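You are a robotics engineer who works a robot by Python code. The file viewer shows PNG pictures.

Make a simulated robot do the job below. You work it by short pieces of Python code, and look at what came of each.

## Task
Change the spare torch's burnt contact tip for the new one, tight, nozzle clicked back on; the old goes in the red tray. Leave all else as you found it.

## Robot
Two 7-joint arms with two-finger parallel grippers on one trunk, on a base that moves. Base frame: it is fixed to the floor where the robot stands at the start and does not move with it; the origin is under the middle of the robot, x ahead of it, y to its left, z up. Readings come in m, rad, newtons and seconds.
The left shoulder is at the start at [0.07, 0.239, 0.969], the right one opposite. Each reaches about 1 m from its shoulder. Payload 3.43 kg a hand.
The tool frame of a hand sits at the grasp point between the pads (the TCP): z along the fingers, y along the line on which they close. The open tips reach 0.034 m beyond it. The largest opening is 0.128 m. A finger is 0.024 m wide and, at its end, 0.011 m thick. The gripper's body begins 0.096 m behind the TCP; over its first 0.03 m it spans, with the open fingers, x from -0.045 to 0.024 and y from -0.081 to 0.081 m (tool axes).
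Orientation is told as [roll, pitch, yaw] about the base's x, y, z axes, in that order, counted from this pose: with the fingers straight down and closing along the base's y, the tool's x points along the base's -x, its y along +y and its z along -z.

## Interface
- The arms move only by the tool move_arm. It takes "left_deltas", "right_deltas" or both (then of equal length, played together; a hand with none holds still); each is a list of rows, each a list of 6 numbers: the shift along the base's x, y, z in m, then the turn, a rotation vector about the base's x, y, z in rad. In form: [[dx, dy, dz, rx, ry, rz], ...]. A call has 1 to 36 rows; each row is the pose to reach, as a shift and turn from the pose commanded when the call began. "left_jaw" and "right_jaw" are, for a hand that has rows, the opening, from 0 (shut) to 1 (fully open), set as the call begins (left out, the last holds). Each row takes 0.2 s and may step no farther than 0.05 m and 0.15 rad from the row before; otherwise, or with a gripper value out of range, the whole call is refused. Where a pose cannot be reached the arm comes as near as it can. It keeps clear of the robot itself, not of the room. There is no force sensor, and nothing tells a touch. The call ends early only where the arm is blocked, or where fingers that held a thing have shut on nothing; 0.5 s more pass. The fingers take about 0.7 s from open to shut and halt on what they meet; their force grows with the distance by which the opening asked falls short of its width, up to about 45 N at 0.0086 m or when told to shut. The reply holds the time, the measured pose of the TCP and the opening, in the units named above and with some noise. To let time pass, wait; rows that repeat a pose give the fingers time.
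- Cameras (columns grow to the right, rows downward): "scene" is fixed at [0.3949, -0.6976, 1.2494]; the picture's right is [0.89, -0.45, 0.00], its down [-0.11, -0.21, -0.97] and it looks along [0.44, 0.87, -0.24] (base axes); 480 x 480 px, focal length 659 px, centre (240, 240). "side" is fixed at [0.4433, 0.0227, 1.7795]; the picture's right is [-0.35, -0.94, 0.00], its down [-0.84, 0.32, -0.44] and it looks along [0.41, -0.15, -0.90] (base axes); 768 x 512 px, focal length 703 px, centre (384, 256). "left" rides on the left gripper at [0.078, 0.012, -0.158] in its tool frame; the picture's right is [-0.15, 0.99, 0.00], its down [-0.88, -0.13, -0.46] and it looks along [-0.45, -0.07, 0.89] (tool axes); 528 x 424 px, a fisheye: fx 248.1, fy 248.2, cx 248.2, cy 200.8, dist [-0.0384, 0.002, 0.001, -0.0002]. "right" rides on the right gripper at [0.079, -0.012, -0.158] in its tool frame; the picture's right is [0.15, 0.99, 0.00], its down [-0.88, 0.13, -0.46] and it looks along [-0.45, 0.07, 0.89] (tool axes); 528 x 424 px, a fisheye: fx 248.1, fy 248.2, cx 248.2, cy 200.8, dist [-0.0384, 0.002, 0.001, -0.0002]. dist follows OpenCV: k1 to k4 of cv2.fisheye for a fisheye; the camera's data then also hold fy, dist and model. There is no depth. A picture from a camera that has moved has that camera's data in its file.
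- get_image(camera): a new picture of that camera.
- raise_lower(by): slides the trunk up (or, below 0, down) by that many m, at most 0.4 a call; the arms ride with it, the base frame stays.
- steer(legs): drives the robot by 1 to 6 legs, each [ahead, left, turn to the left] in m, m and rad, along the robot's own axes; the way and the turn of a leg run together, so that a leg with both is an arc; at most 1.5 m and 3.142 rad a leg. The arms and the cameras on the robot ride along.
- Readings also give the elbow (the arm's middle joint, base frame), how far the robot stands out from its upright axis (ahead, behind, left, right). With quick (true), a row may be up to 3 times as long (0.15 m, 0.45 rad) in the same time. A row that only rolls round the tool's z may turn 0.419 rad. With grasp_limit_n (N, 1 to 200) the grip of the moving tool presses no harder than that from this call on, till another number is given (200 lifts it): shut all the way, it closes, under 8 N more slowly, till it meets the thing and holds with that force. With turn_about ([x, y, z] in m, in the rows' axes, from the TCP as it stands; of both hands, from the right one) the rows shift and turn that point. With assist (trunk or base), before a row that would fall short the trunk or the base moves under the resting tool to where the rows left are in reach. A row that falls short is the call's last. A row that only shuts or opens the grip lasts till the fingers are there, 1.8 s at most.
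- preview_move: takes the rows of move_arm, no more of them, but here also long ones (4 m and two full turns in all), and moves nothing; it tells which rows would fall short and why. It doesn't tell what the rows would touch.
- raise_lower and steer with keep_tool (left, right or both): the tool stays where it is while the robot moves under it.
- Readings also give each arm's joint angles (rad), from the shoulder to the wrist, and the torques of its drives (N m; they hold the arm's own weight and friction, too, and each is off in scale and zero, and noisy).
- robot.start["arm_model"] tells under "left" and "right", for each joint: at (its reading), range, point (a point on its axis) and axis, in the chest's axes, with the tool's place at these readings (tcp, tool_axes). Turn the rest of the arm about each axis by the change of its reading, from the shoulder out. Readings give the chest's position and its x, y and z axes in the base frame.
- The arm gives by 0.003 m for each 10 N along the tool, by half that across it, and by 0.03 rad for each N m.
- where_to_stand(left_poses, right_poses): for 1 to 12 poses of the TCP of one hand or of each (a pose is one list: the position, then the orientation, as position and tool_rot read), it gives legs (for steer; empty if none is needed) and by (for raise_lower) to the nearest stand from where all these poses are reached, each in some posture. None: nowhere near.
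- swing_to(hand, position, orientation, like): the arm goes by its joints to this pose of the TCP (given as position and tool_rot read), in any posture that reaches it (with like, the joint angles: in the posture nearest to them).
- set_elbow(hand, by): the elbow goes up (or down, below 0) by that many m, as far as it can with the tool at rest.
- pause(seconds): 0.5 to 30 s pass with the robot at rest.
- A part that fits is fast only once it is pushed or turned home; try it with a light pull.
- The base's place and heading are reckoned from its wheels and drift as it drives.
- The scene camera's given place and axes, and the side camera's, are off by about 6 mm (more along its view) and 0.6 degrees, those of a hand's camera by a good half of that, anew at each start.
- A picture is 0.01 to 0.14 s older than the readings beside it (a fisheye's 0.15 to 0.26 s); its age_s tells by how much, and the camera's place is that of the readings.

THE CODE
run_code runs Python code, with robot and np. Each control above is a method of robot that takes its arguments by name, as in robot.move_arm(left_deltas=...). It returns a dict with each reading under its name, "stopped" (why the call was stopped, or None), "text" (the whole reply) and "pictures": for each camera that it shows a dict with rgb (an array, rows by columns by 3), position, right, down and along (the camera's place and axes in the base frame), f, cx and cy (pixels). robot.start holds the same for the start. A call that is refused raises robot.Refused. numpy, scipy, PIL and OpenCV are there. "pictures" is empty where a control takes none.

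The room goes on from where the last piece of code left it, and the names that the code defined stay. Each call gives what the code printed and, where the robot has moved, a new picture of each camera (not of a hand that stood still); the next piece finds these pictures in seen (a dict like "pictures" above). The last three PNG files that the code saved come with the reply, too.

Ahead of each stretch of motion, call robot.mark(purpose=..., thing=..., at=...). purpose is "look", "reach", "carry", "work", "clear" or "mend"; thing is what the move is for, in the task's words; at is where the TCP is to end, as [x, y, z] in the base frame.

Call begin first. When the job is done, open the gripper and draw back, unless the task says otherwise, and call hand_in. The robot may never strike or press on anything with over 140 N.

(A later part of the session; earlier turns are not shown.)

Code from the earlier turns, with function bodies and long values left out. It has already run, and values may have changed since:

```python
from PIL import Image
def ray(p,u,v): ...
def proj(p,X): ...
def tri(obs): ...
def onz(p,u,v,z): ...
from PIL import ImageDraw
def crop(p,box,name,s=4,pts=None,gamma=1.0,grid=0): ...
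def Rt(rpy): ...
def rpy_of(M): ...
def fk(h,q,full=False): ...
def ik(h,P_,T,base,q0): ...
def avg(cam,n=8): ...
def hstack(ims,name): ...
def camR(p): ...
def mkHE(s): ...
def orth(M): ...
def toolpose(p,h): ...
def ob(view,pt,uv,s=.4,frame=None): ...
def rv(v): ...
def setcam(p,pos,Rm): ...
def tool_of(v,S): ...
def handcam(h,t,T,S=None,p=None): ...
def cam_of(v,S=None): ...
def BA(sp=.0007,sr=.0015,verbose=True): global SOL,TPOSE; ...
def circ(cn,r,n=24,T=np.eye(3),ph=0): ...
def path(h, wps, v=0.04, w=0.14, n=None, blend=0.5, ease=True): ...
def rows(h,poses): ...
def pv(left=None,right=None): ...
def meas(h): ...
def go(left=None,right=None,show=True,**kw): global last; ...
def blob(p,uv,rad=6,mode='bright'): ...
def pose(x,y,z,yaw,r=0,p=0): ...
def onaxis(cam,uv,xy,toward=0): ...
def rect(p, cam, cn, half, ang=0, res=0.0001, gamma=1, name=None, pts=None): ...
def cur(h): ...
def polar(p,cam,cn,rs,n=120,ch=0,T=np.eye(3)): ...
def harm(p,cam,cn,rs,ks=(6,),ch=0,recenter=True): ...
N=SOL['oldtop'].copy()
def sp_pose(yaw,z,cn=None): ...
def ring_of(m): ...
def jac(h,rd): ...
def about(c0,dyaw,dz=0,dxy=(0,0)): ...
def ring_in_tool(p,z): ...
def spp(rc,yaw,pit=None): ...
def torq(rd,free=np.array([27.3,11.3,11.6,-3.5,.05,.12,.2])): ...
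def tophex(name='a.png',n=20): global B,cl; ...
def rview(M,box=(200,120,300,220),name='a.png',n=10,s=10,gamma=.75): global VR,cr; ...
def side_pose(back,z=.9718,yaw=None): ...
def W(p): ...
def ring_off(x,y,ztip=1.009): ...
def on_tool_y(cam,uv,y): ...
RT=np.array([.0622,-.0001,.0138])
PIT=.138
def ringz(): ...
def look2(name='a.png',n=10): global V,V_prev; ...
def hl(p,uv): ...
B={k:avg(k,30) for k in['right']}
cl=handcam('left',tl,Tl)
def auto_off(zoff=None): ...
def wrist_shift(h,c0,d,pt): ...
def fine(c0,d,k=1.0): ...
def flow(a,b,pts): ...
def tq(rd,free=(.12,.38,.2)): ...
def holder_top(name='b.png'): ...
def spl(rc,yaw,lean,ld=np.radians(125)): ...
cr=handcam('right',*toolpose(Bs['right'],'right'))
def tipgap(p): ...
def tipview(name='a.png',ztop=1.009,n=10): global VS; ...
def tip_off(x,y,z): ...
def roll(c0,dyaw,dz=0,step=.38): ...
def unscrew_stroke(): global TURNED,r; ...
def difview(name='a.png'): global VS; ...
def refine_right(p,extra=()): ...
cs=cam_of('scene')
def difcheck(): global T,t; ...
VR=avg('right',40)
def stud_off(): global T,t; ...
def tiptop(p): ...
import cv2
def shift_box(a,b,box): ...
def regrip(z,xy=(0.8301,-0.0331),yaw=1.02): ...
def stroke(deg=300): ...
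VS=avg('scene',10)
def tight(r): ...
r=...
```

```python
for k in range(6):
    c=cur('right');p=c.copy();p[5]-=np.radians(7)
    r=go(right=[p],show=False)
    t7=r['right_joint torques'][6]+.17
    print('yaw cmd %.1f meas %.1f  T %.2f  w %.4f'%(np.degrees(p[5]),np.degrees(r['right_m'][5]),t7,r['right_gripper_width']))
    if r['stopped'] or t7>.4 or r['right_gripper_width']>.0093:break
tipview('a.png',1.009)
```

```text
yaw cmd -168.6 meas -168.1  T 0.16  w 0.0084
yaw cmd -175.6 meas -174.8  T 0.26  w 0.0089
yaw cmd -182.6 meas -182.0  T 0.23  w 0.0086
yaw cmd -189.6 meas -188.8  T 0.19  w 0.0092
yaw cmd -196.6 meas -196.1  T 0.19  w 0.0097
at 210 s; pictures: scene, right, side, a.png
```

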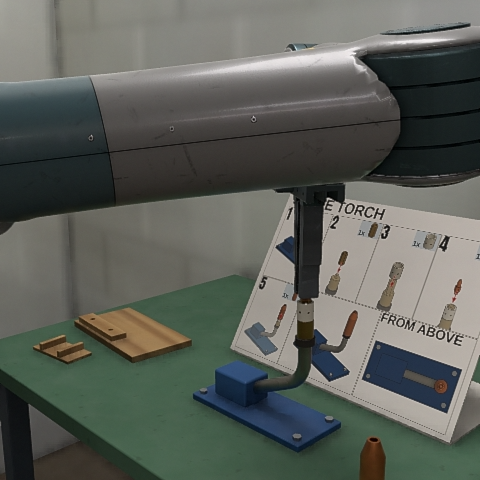

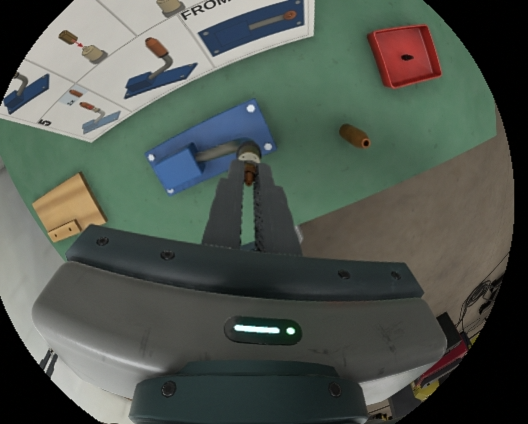

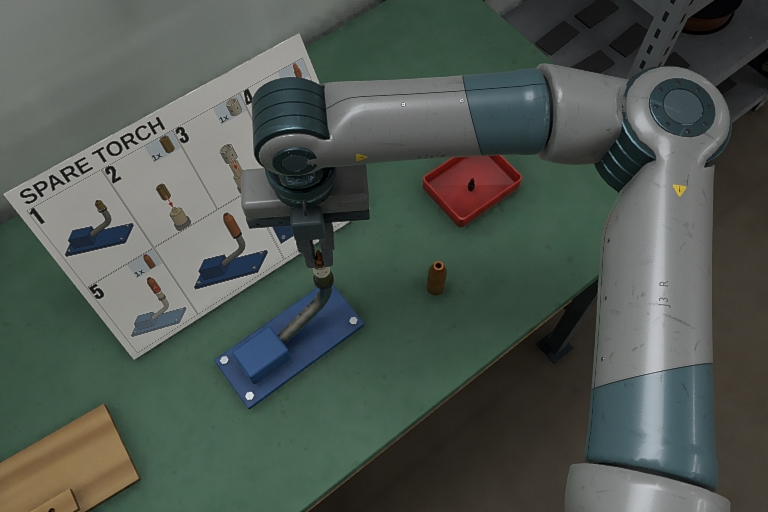

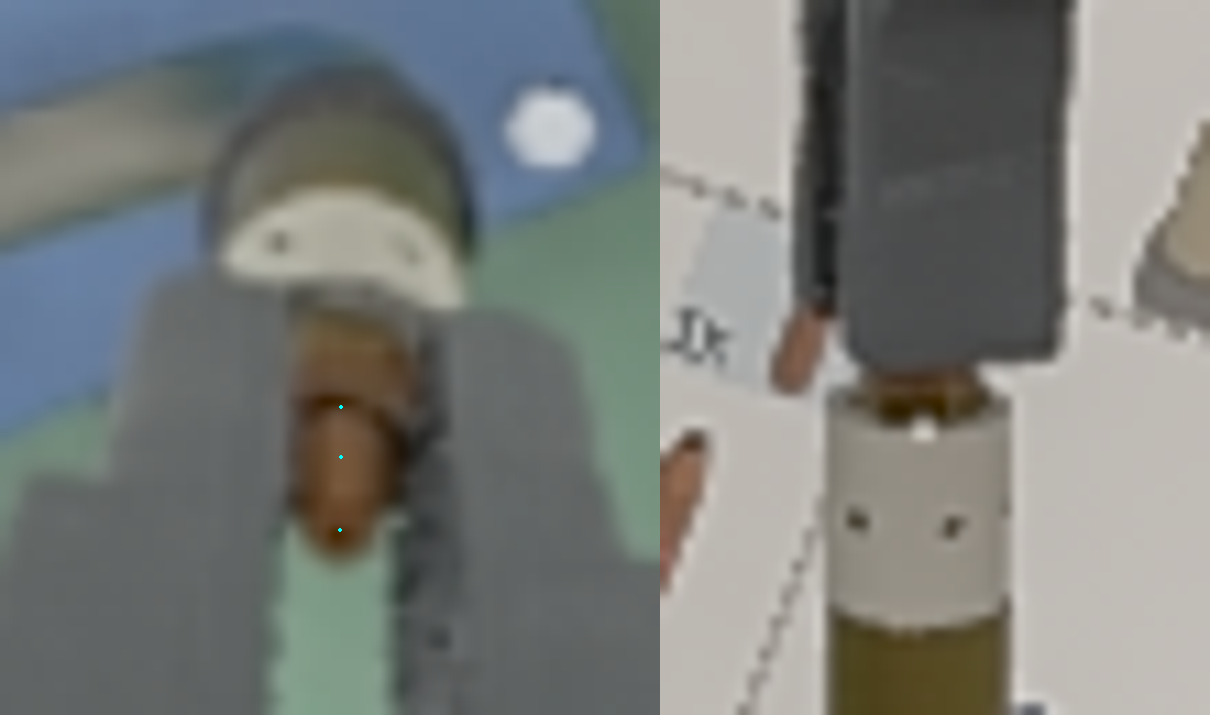

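```python
cd=cam_of('side')
print(onz(cd,368,208,.80),onz(cd,135,358,.80))
print(PIT,RT)
```

```text
[ 0.982  -0.1476  0.8   ] [0.8675 0.2538 0.8   ]
0.138 [ 0.0622 -0.0001  0.0138]
at 210 s; pictures: none, as the robot has not moved
```

```python
robot.mark(purpose="clear",thing="new contact tip",at=[0.8166,-0.205,1.0])
c=cur('right')
p=c.copy();p[2]+=.003
r=go(right=[c,p],right_jaw=.42)
tipview('b.png',1.009,n=16);VRh=VR;crh=cr
PR=path('right',[(c[0],c[1],1.075,c[5]+.1),(0.82,-0.14,1.075,-3.0),(0.8166,-0.205,1.0,0.327-np.pi)],v=.035)
yw=np.radians(127)
hov=spp([N[0]+.027*np.cos(yw),N[1]+.027*np.sin(yw),1.026],yw)
PL=path('left',[(0.66,0.27,1.07,2.3,hov[3],hov[4]),W(hov)],v=.04)
print(len(PR),len(PL),hov)
PR=np.vstack([PR,np.repeat(PR[-1:],len(PL)-len(PR),0)])
pv(PL,PR)
```

```text
right cmd [ 0.8303 -0.0334  1.0287  0.      0.     -3.4306] meas [ 0.832  -0.0329  1.0292  0.0008 -0.002  -3.4257] err [ 1.7  0.5  0.5  0.8 -2.   4.9] 
   w 0.0538 q [1.758, 0.942, -1.614, 1.934, -1.426, 1.634, 1.606] tau [23.47, -2.99, 9.04, -2.19, 0.07, -0.05, -0.18]
9 18 [ 0.778   0.0359  1.0482  0.     -0.138   2.2166]
every row is in reach
at 212 s; pictures: scene, right, side, b.png
```

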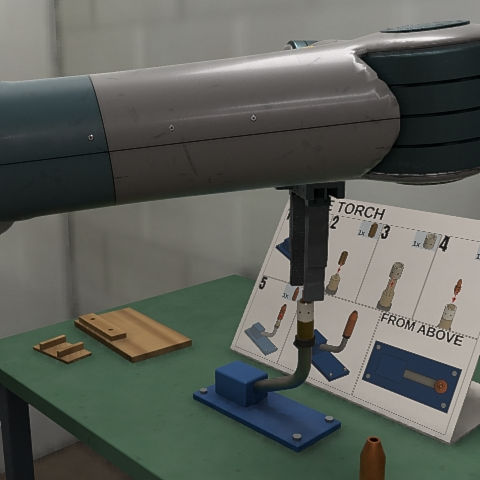

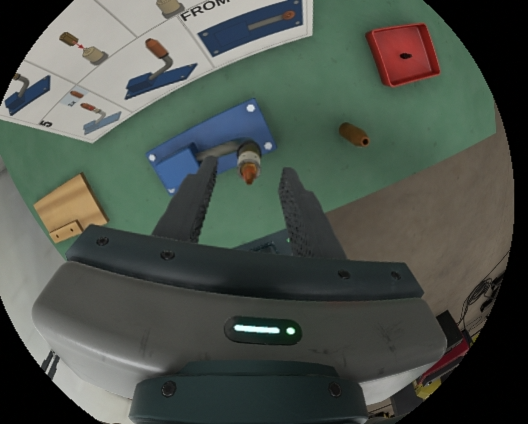

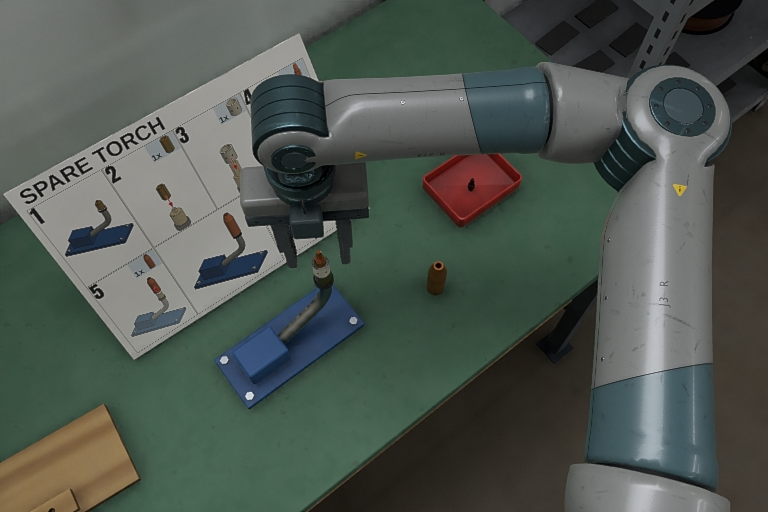

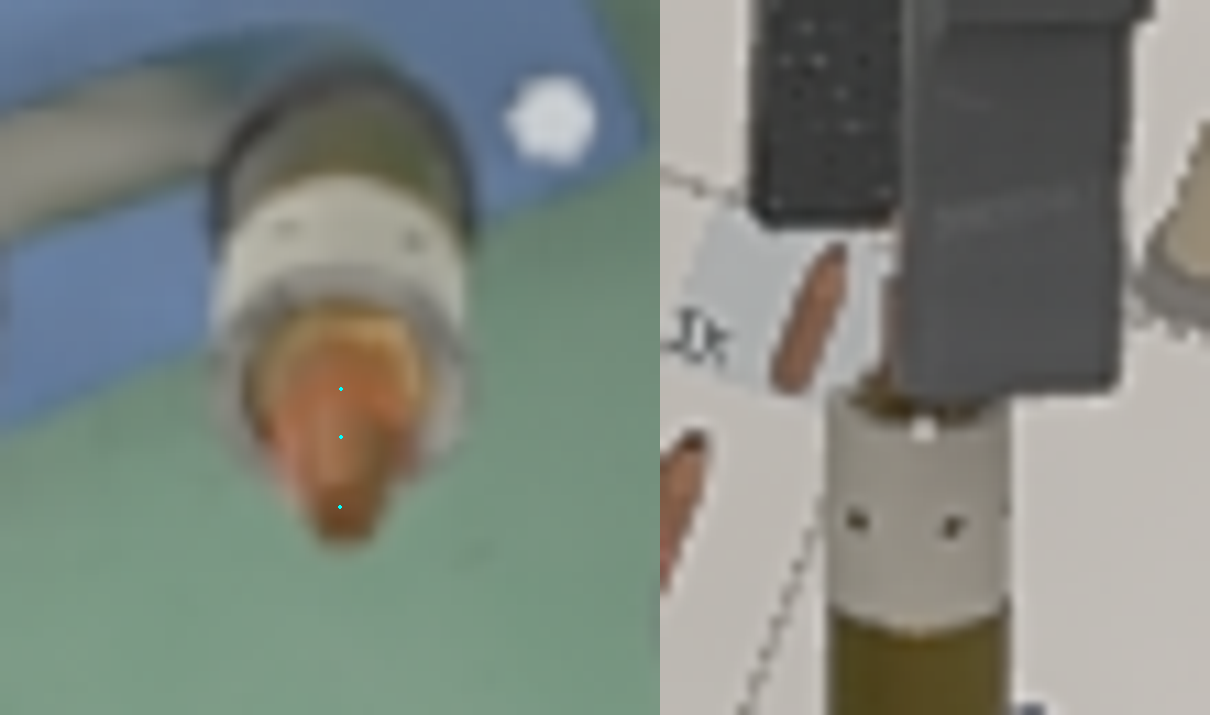

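```python
robot.mark(purpose="carry",thing="spanner",at=hov[:3].round(4).tolist())
r=go(left=PL,right=PR)
o=tophex('a.png')
crop(B['left'],(207,45,267,135),'b.png',10,gamma=.8)
```

```text
left cmd [ 0.778   0.0359  1.0482  0.     -0.138   2.2166] meas [ 0.7781  0.0382  1.0534  0.004  -0.1324  2.212 ] err [ 0.1  2.3  5.2  4.   5.6 -4.5] 
   w 0.0098 q [1.785, -0.291, -1.573, 1.15, -1.332, 1.724, 0.188] tau [28.65, 8.76, 11.81, -1.25, 0.11, 0.38, 0.26]
right cmd [ 0.8166 -0.205   1.      0.      0.     -2.8146] meas [ 0.8168 -0.208   0.9991  0.0044  0.0019 -2.8141] err [ 0.2 -3.  -0.9  4.4  1.9  0.5] 
   w 0.0538 q [1.731, 1.328, -1.62, 2.018, -1.496, 1.653, 0.693] tau [15.83, -3.21, 9.1, -1.21, 0.09, -0.03, -0.15]
hex (array([ 0.8315, -0.0335,  0.994 ]), np.float64(0.005057059356023935), {5: (np.float64(0.287), np.float64(21.1)), 6: (np.float64(0.182), np.float64(25.8)), 7: (np.float64(0.144), np.float64(37.3))})
at 217 s; pictures: scene, right, left, side, a.png, b.png
```

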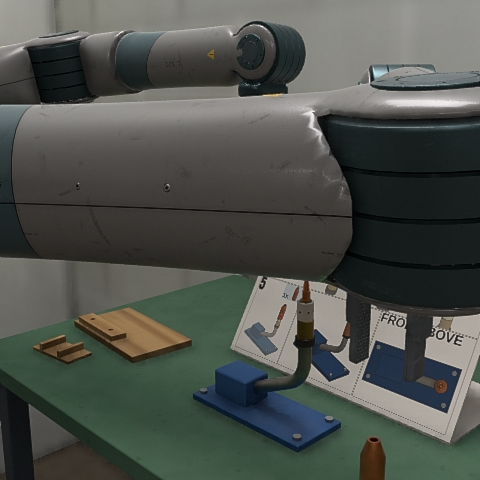

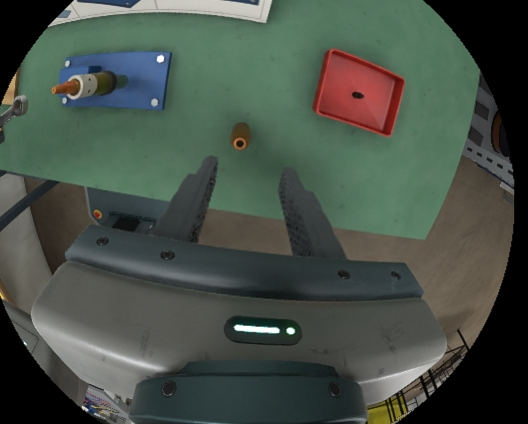

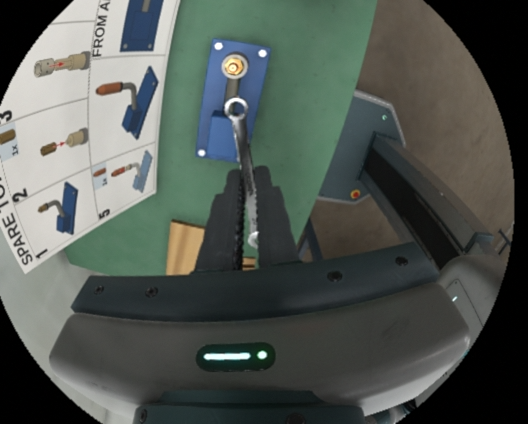

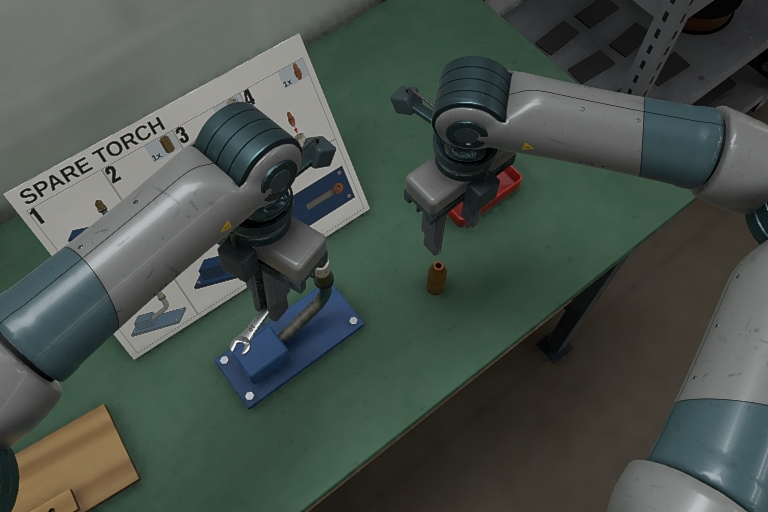

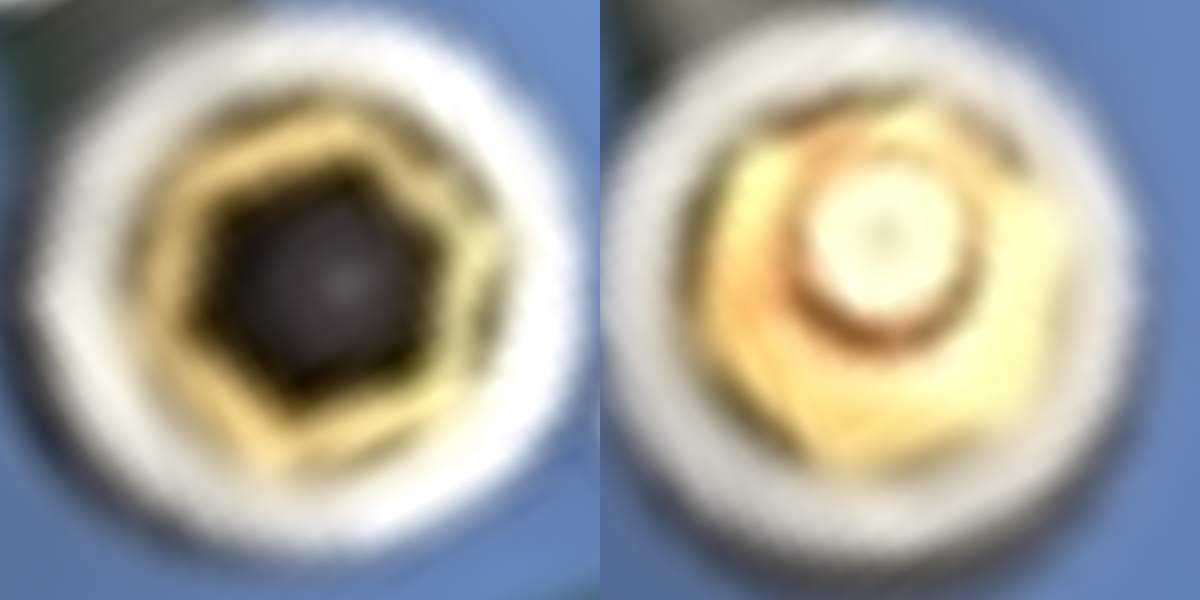

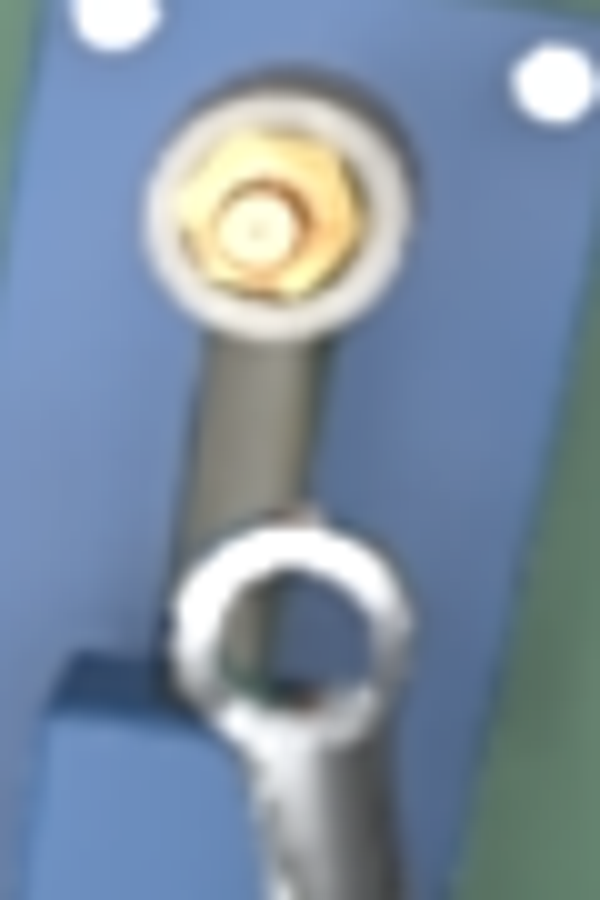

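```python
VS=avg('scene',30);VR=avg('right',30);cr=handcam('right',*toolpose(VR,'right'))
u,v=proj(cr,[*N[:2],.99]);print(u,v)
hstack([crop(VS,(292,275,322,312),None,20,gamma=.6),crop(VR,(48,72,88,104),None,20,gamma=.7)],'a.png')
np.set_printoptions(linewidth=200)
for y in range(286,303):print(y,VS['rgb'][y,299:314,0].round().astype(int),VS['rgb'][y,299:314,2].round().astype(int))
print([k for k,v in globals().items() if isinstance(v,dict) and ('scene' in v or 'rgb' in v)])
```

```text
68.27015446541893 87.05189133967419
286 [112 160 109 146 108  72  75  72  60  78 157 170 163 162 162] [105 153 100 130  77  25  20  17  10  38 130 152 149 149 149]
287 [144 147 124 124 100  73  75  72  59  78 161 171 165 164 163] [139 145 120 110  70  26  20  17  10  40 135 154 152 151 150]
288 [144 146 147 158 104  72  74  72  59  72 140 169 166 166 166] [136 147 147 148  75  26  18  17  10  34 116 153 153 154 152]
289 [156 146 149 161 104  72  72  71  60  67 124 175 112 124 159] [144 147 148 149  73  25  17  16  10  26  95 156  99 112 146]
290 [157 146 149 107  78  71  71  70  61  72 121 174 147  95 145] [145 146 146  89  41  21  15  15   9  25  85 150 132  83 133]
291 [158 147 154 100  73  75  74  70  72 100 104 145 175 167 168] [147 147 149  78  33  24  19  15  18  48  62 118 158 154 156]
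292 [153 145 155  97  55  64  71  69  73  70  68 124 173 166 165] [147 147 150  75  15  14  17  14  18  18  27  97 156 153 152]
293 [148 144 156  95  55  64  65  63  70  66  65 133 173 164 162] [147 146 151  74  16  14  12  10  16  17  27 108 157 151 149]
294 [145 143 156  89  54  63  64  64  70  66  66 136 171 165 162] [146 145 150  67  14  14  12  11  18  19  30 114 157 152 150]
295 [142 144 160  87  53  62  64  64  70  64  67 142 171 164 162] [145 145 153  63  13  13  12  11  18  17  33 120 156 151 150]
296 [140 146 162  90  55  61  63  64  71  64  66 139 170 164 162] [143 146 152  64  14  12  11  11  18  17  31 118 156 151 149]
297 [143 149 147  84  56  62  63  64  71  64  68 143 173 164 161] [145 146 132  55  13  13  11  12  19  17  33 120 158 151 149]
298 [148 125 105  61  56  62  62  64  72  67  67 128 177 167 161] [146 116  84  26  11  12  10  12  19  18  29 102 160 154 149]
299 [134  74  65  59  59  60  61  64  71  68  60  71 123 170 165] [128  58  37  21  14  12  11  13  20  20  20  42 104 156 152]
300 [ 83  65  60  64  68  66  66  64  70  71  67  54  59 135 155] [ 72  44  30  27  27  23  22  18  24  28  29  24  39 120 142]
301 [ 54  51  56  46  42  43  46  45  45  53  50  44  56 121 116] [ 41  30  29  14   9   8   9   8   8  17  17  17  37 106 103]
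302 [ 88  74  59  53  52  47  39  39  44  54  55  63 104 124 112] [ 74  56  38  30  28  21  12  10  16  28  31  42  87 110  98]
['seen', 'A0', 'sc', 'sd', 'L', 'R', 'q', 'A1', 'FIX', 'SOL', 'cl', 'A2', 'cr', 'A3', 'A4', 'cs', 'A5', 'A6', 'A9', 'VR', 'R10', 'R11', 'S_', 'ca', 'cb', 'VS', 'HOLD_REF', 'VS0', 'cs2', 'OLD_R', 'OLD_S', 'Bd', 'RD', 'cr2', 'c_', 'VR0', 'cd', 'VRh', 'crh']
at 217 s; pictures: a.png
```

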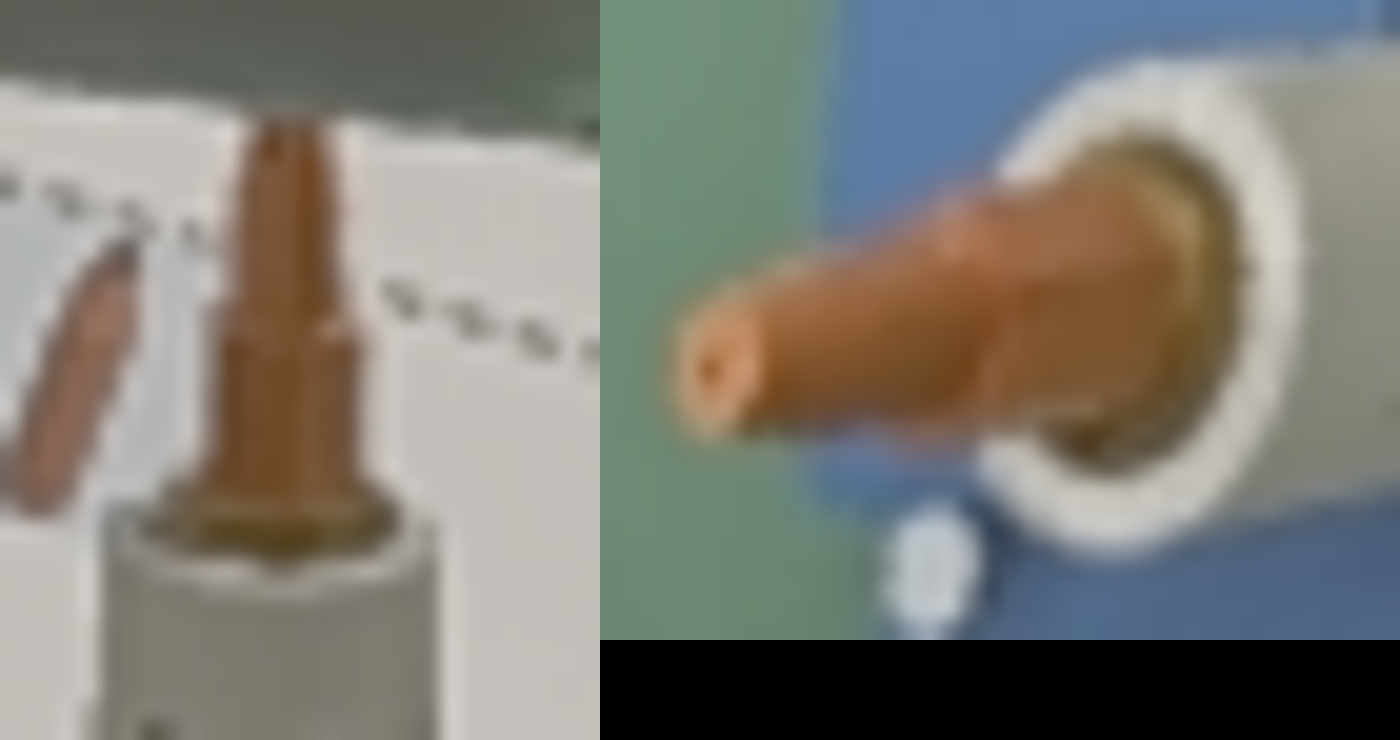

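```python
def sideprof(p,cam,ax,z0,z1,half=.010,res=.00005):
    d=cam['position'][:2]-np.array(ax[:2]);a=np.arctan2(d[1],d[0]);t=np.array([-np.sin(a),np.cos(a),0])
    ss=np.arange(-half,half,res)+res/2;zs=np.arange(z1,z0,-res)
    Wd=np.array([ax[0],ax[1],0])+ss[None,:,None]*t+zs[:,None,None]*np.array([0,0,1.])
    uv=(proj(cam,Wd)-.5).astype(np.float32)
    return np.degrees(a),ss,zs,cv2.remap(p['rgb'].astype(np.float32),uv[...,0],uv[...,1],cv2.INTER_CUBIC)
print(cr.keys())
ims=[]
import matplotlib;matplotlib.use('Agg')
```

```text
dict_keys(['position', 'right', 'down', 'along', 'f', 'cx', 'cy', 'fy', 'dist', 'model', 'age_s', 'rgb', 'cam'])
Traceback (most recent call last):
  File "code110", line 9, in <module>
    import matplotlib;matplotlib.use('Agg')
    ^^^^^^^^^^^^^^^^^
ModuleNotFoundError: No module named 'matplotlib'
at 217 s; pictures: none, as the robot has not moved
```

```python
ims=[]
tp=onz(cr,48+(713-600)/20,72+370/20,1.0087);print(tp)
for p,cam,ax in((VS,cs,N),(VR,cr,tp)):
    a,ss,zs,I=sideprof(p,cam,ax,.972,1.014)
    print('view',a)
    im=Image.fromarray(np.clip((I-I[300:420,150:250].mean((0,1)))*3+128,0,255).astype(np.uint8));d=ImageDraw.Draw(im);d.line([200,0,200,60],fill='cyan');d.line([200,780,200,840],fill='cyan');ims.append(im)
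    za,zb=(.987,.992) if cam is cs else (.982,.988)
    pr=I[(zs>za)&(zs<zb)].mean(0)
    print(np.c_[ss*1000,pr][60:340:8].round(1).T)
hstack(ims,'a.png')
```

```text
[ 0.8293 -0.0328  1.0087]
view -122.97609313954102
[[ -7.   -6.6  -6.2  -5.8  -5.4  -5.   -4.6  -4.2  -3.8  -3.4  -3.   -2.6  -2.2  -1.8  -1.4  -1.   -0.6  -0.2   0.2   0.6   1.    1.4   1.8   2.2   2.6   3.    3.4   3.8   4.2   4.6   5.    5.4
    5.8   6.2   6.6]
 [147.8 157.7 162.7 153.  133.4 109.2  84.4  68.1  59.7  53.8  53.   57.7  62.3  63.7  63.8  63.7  63.7  63.3  63.5  65.2  67.9  70.   70.2  68.3  65.8  63.8  59.   57.9  69.9  91.  115.3 140.5
  157.9 165.9 170.8]
 [149.  157.6 160.7 147.6 124.9  97.7  68.5  48.7  37.5  28.5  25.2  28.6  32.1  32.4  32.3  32.1  31.9  31.5  31.9  33.8  36.4  38.8  39.6  38.1  36.4  36.3  33.1  34.   49.   72.8  99.4 127.4
  147.2 156.7 163. ]
 [148.3 156.4 158.5 143.7 119.5  90.6  59.1  37.2  24.3  13.3   8.3  10.8  13.2  12.7  12.2  11.7  11.   10.3  10.5  12.1  14.5  16.8  18.1  17.1  16.4  17.9  16.4  18.9  36.   61.6  89.5 118.8
  139.6 149.4 156. ]]
view -68.68430375981005
[[ -7.   -6.6  -6.2  -5.8  -5.4  -5.   -4.6  -4.2  -3.8  -3.4  -3.   -2.6  -2.2  -1.8  -1.4  -1.   -0.6  -0.2   0.2   0.6   1.    1.4   1.8   2.2   2.6   3.    3.4   3.8   4.2   4.6   5.    5.4
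    5.8   6.2   6.6]
 [117.6 102.2  88.6  80.7  80.2  84.1  92.2  93.6  89.8  88.6  89.4  90.7  91.6  92.4  93.1  93.5  93.2  92.5  91.7  91.3  95.1 102.7 112.  118.4 121.4 122.3 121.6 120.5 118.7 116.9 115.  118.
  127.5 140.  149.3]
 [111.2  93.9  77.8  67.   63.1  62.9  67.1  64.3  57.4  53.4  52.3  52.4  52.6  52.9  53.3  53.4  52.8  51.7  50.2  48.9  51.2  57.3  64.7  69.5  71.2  71.4  70.6  70.4  69.9  71.4  73.2  82.1
   97.7 116.9 132.5]
 [100.   81.3  63.4  50.7  44.7  42.4  44.7  39.9  31.4  25.9  23.8  23.1  22.7  22.9  23.2  23.4  22.9  21.8  20.4  19.1  21.4  27.5  34.9  39.7  41.4  41.7  40.9  41.   40.8  43.1  45.8  56.1
   73.4  95.  113.9]]
at 217 s; pictures: a.png
```

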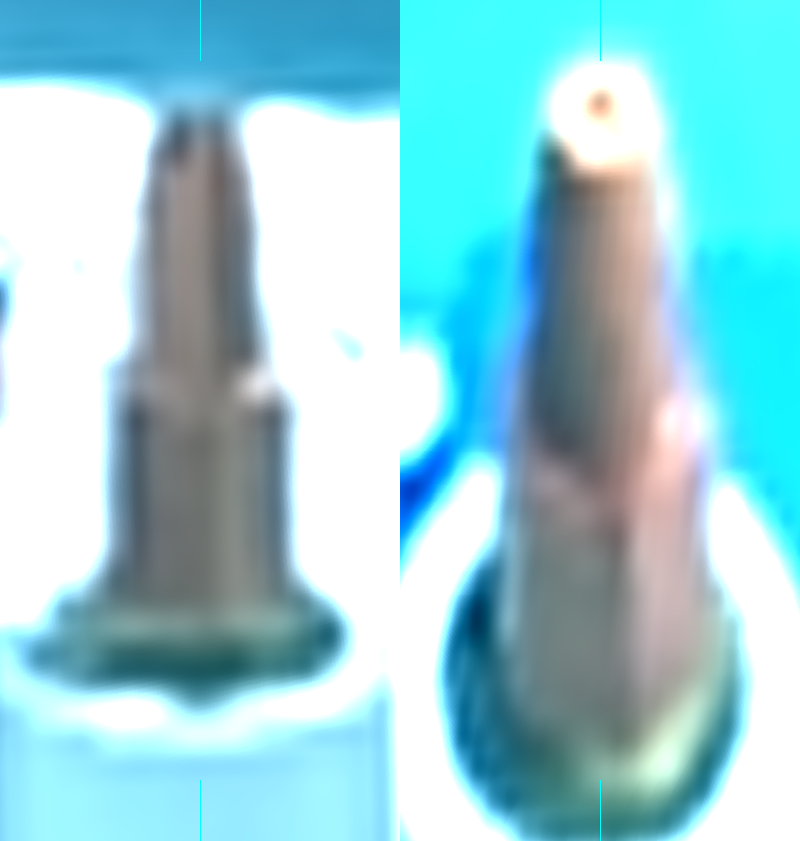

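```python
print(ring_in_tool((236.5,108.8),RT[2]),ring_in_tool((236.5,108.8),RT[2]-.0005))
t,T=toolpose(B['left'],'left');tp=onz(cl,232.8,68.0,1.0087);print('tip',tp,'ring',t+T@RT)
YW=np.radians(123.8)
robot.mark(purpose="reach",thing="new contact tip with the spanner's ring",at=spp([0.831,-0.034,1.009],YW)[:3].round(4).tolist())
rc=np.array([0.8308,-0.0340,1.0])
a=spp([rc[0],rc[1],1.024],YW);b=spp([rc[0],rc[1],1.014],YW)
r=go(left=path('left',[W(a),W(b)],v=.012,blend=.4))
def look4(name='a.png',n=12):
    global V
    V={k:avg(k,n) for k in['left','right','scene']}
    hstack([crop(V['left'],(217,85,257,130),None,11,gamma=1.3),crop(V['scene'],(286,270,326,315),None,11,gamma=.7),crop(V['right'],(38,66,88,111),None,11,gamma=.7)],name)
look4();print(ring_of(r['left_m']))
```

```text
[0.0625 0.0001 0.0138] [0.0626 0.0001 0.0133]
tip [ 0.8296 -0.0327  1.0087] ring [ 0.814  -0.0097  1.0315]
left cmd [ 0.7975  0.0156  1.0362  0.     -0.138   2.1607] meas [ 0.7969  0.0192  1.0405 -0.002  -0.1363  2.1569] err [-0.6  3.7  4.2 -2.   1.7 -3.8] 
   w 0.0098 q [1.768, -0.368, -1.593, 1.016, -1.36, 1.723, 0.07] tau [27.63, 7.66, 11.09, -1.58, 0.18, 0.43, 0.18]
[ 0.8301 -0.0305  1.0183]
at 219 s; pictures: scene, left, side, a.png
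```

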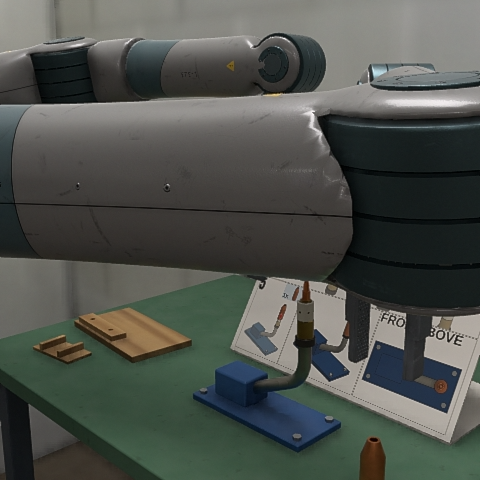

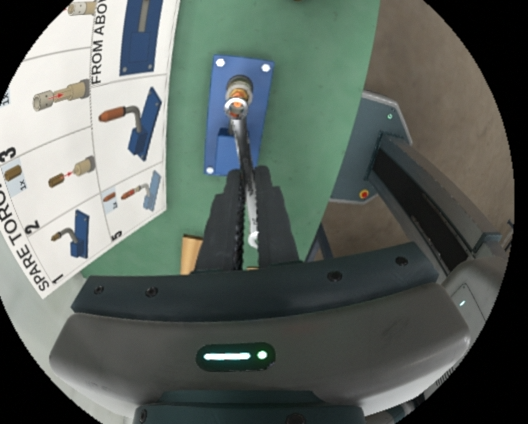

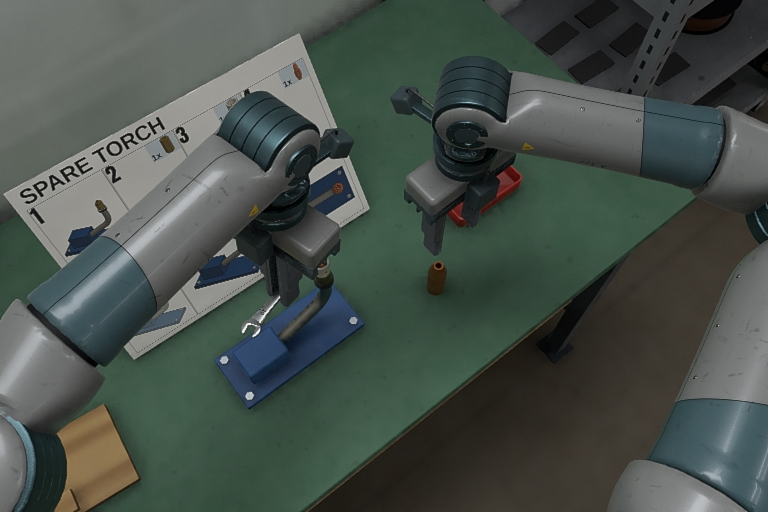

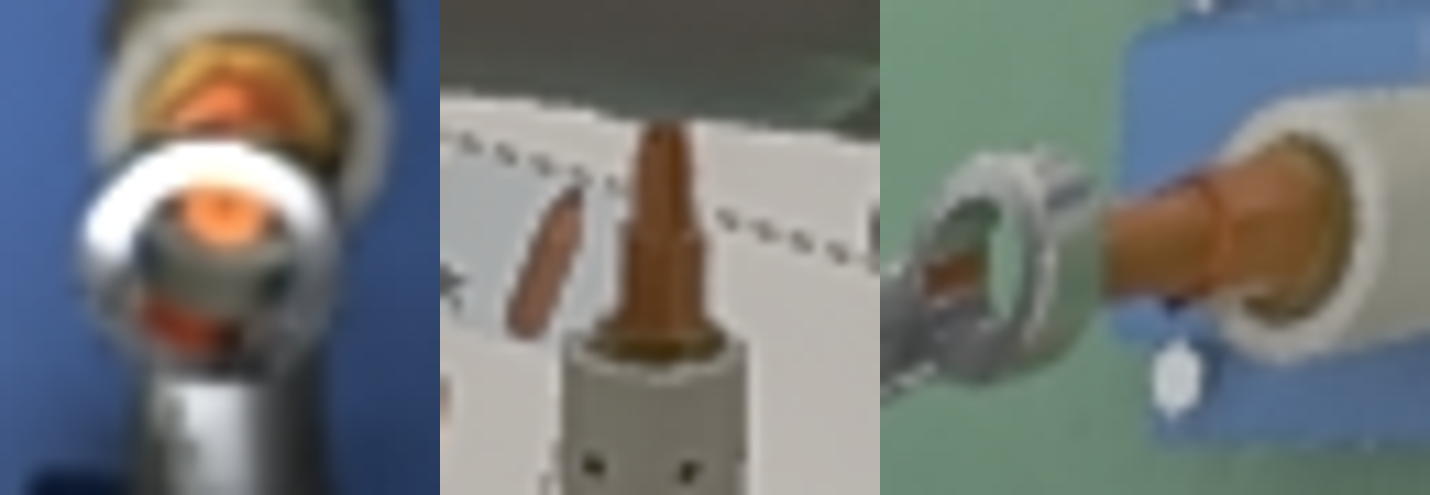

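```python
c_r=ring_of(cur('left'));RT=np.array([0.0625,0.0001,0.0138]);c_r=ring_of(cur('left'))
d=ring_off(222,208+55,1.0087)
rc=c_r.copy();rc[:2]+=d*1.0
print(rc)
a=spp([rc[0],rc[1],1.012],YW);b=spp([rc[0],rc[1],1.0035],YW)
r=go(left=path('left',[W(a),W(b)],v=.004,blend=.4))
look4();print(ring_of(r['left_m']))
```

```text
ring [ 0.8301 -0.0308  1.0183] tip-ring mm [ 0.44 -1.34]
[ 0.8312 -0.0357  1.014 ]
left cmd [ 0.7979  0.0142  1.0258  0.     -0.138   2.1607] meas [ 0.7967  0.0165  1.0288 -0.0008 -0.1384  2.158 ] err [-1.3  2.3  3.  -0.8 -0.4 -2.7] 
   w 0.0098 q [1.751, -0.375, -1.606, 1.011, -1.37, 1.71, 0.068] tau [27.72, 8.82, 11.29, -1.2, 0.04, 0.21, 0.24]
[ 0.8299 -0.0335  1.0065]
at 220 s; pictures: scene, left, side, a.png
```

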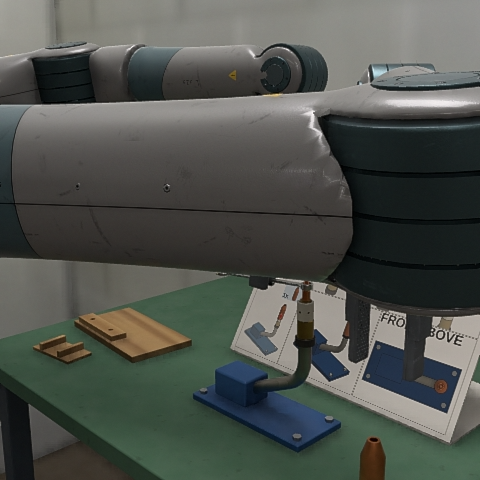

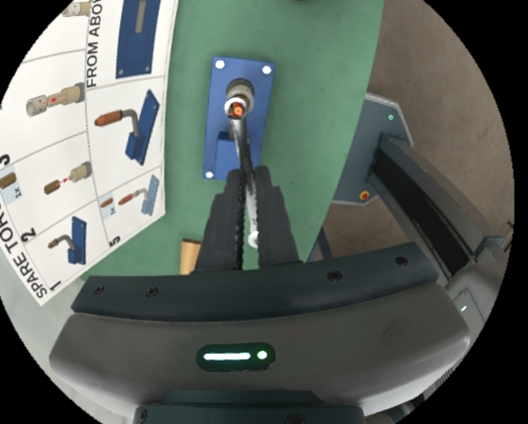

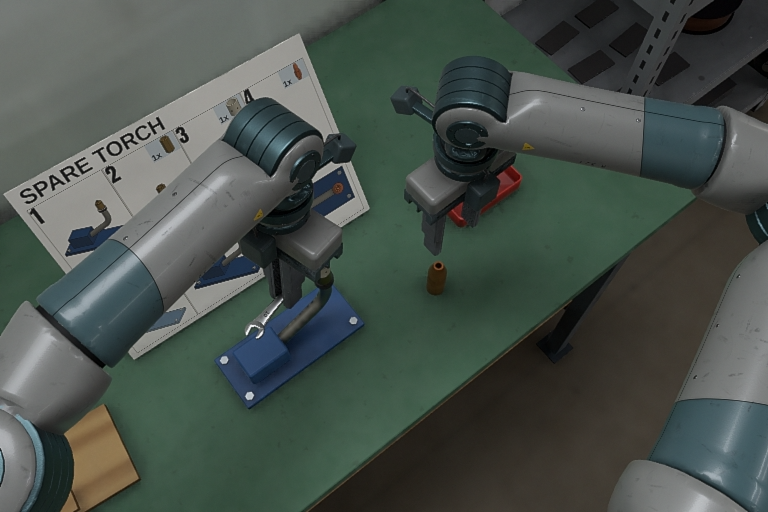

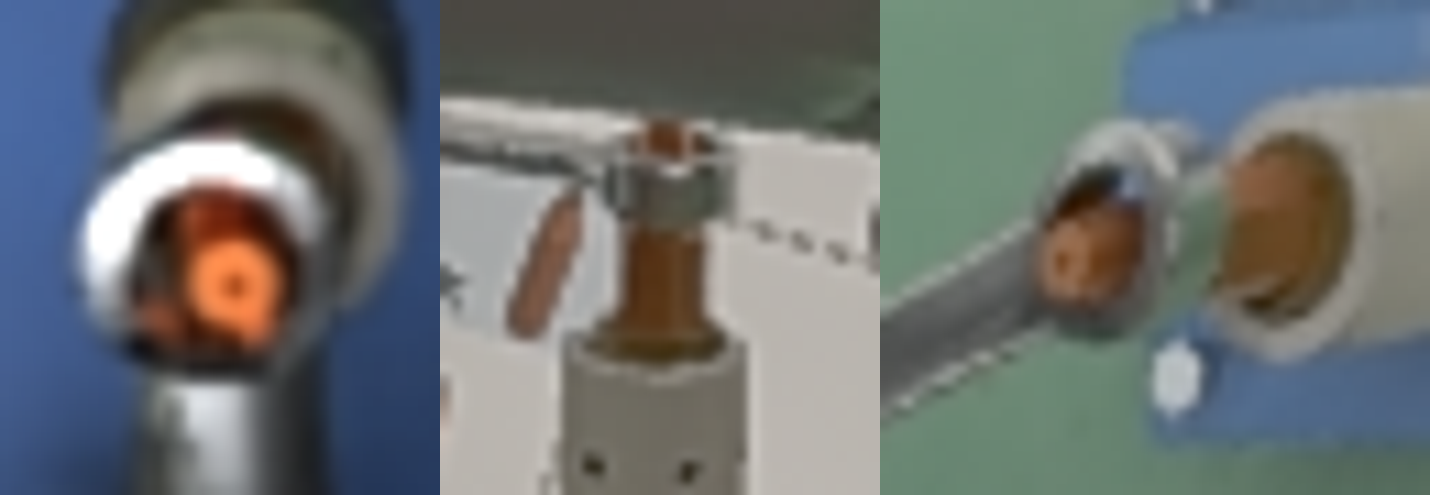

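```python
d=ring_off(234,285+55,1.0087)
c=cur('left');p=fine(c,d);print(p-c)
r=go(left=[p])
look4();print(ring_of(r['left_m']))
```

```text
ring [ 0.8299 -0.0335  1.0065] tip-ring mm [-1.48  0.36]
[-0.0006  0.0009  0.0001  0.0024 -0.0044 -0.0166]
left cmd [ 0.7974  0.0151  1.0259  0.0024 -0.1424  2.1441] meas [ 0.7975  0.0182  1.0275  0.0041 -0.145   2.1389] err [ 0.2  3.1  1.5  1.7 -2.6 -5.2] 
   w 0.0098 q [1.751, -0.377, -1.606, 1.004, -1.368, 1.717, 0.047] tau [27.57, 8.07, 10.69, -1.53, 0.1, 0.48, 0.22]
[ 0.8296 -0.0324  1.0048]
at 221 s; pictures: scene, side, a.png
```

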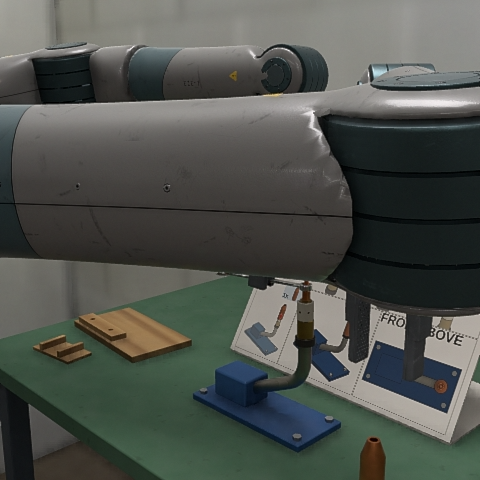

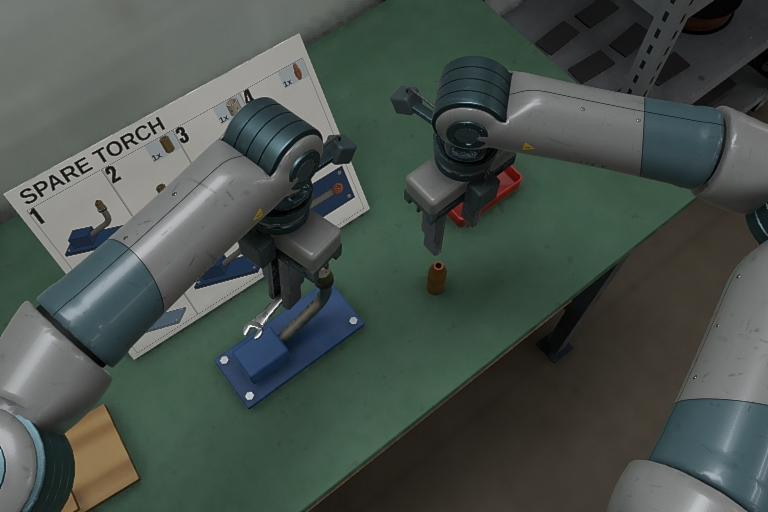

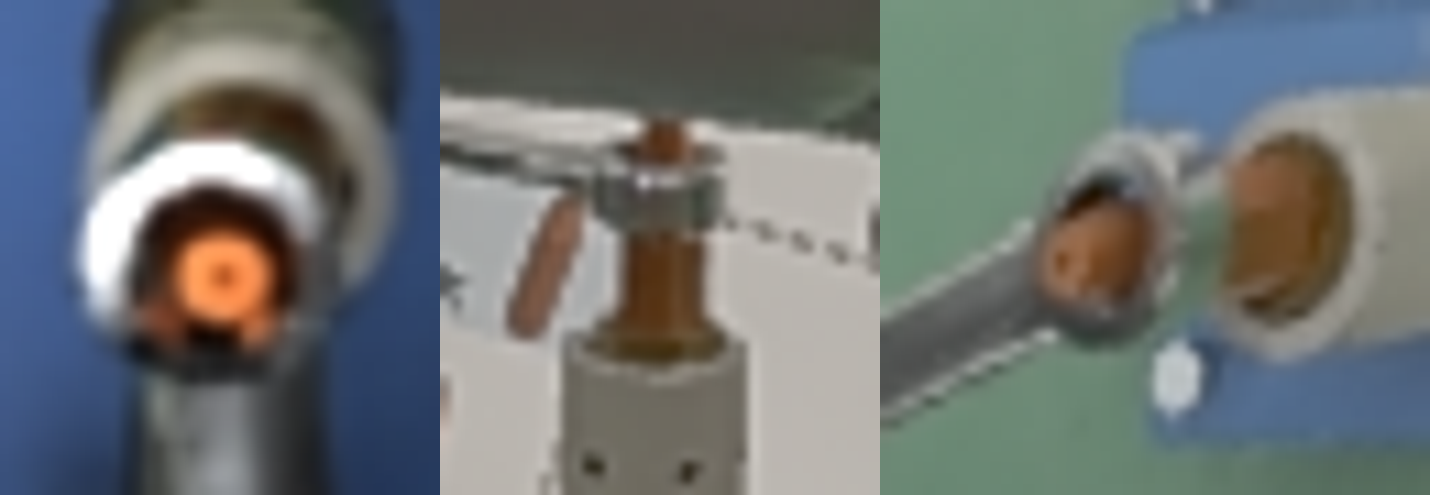

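```python
zr=ring_of(meas('left'))[2]
d=ring_off(223,275+55,zr+.0026)
c=cur('left');p=fine(c,d);p2=p.copy();p2[2]-=.003
r=go(left=[p,(p+p2)/2,p2])
look4();print(ring_of(r['left_m']),ring_of(p2))
```

```text
ring [ 0.8296 -0.0324  1.0048] tip-ring mm [-0.55 -0.03]
left cmd [ 0.7972  0.0153  1.0229  0.0035 -0.1434  2.1364] meas [ 0.7984  0.019   1.0268  0.003  -0.1443  2.1316] err [ 1.2  3.7  3.8 -0.5 -0.9 -4.8] 
   w 0.0098 q [1.747, -0.375, -1.607, 1.009, -1.37, 1.714, 0.042] tau [26.91, 7.05, 10.05, -1.59, 0.05, 0.46, 0.11]
[ 0.8301 -0.0318  1.0042] [ 0.8292 -0.0354  1.0004]
at 222 s; pictures: scene, side, a.png
```

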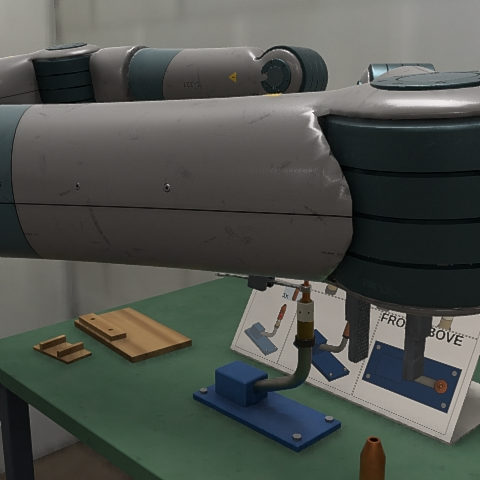

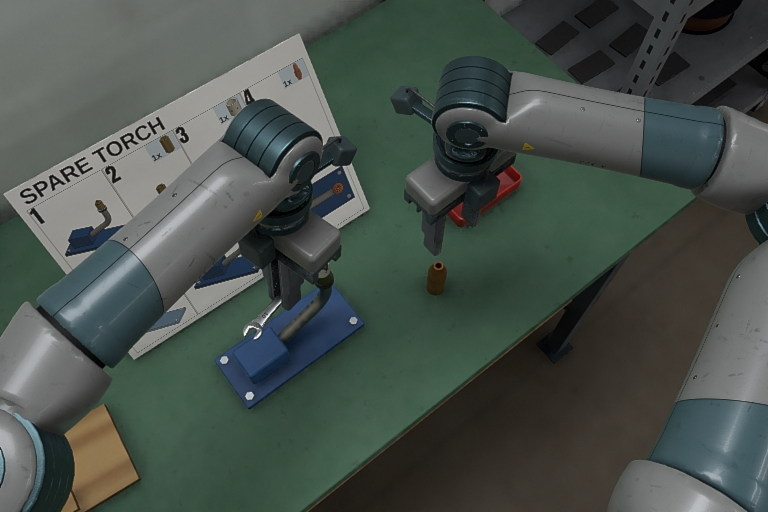

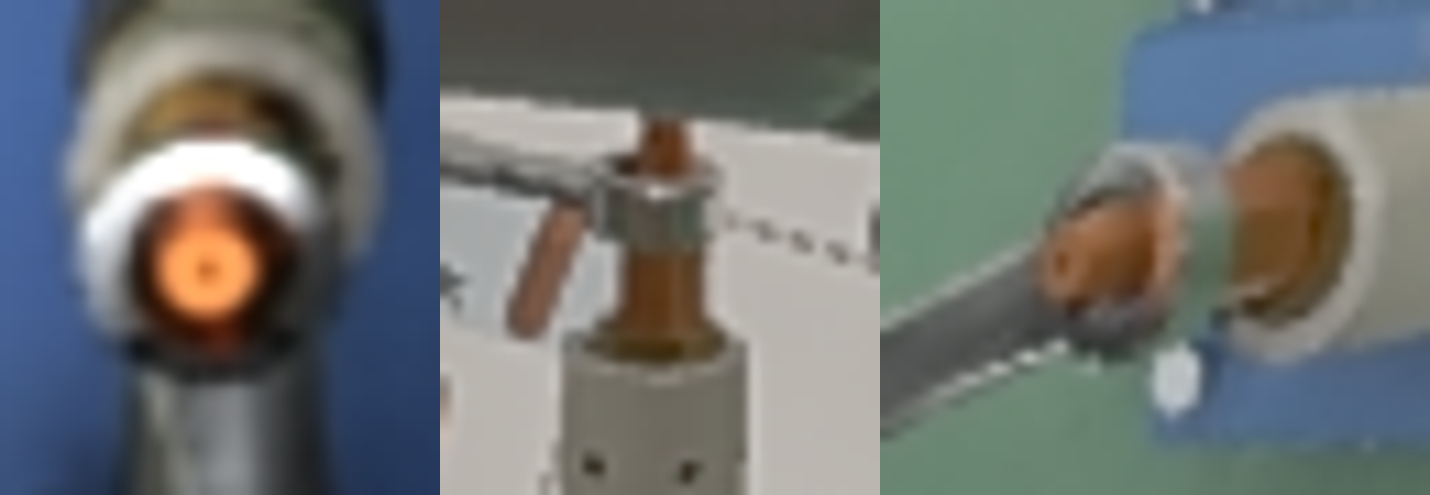

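```python
zr=ring_of(meas('left'))[2]
d=ring_off(207,270+55,zr+.0047)
c=cur('left');p=fine(c,d*1.15);p2=p.copy();p2[2]-=.0018
r=go(left=[p,p2])
look4();print(ring_of(r['left_m']),ring_of(p2))
```

```text
ring [ 0.8301 -0.0318  1.0042] tip-ring mm [ 0.62 -0.46]
left cmd [ 0.7976  0.0146  1.021   0.0027 -0.1402  2.1415] meas [ 0.7976  0.0174  1.0217  0.0047 -0.1356  2.1376] err [-0.   2.8  0.7  1.9  4.6 -3.9] 
   w 0.0098 q [1.744, -0.372, -1.607, 1.016, -1.374, 1.702, 0.051] tau [26.97, 7.56, 10.79, -1.63, 0.14, 0.69, 0.13]
[ 0.8297 -0.0333  0.9996] [ 0.8299 -0.0359  0.9986]
at 223 s; pictures: scene, left, side, a.png
```

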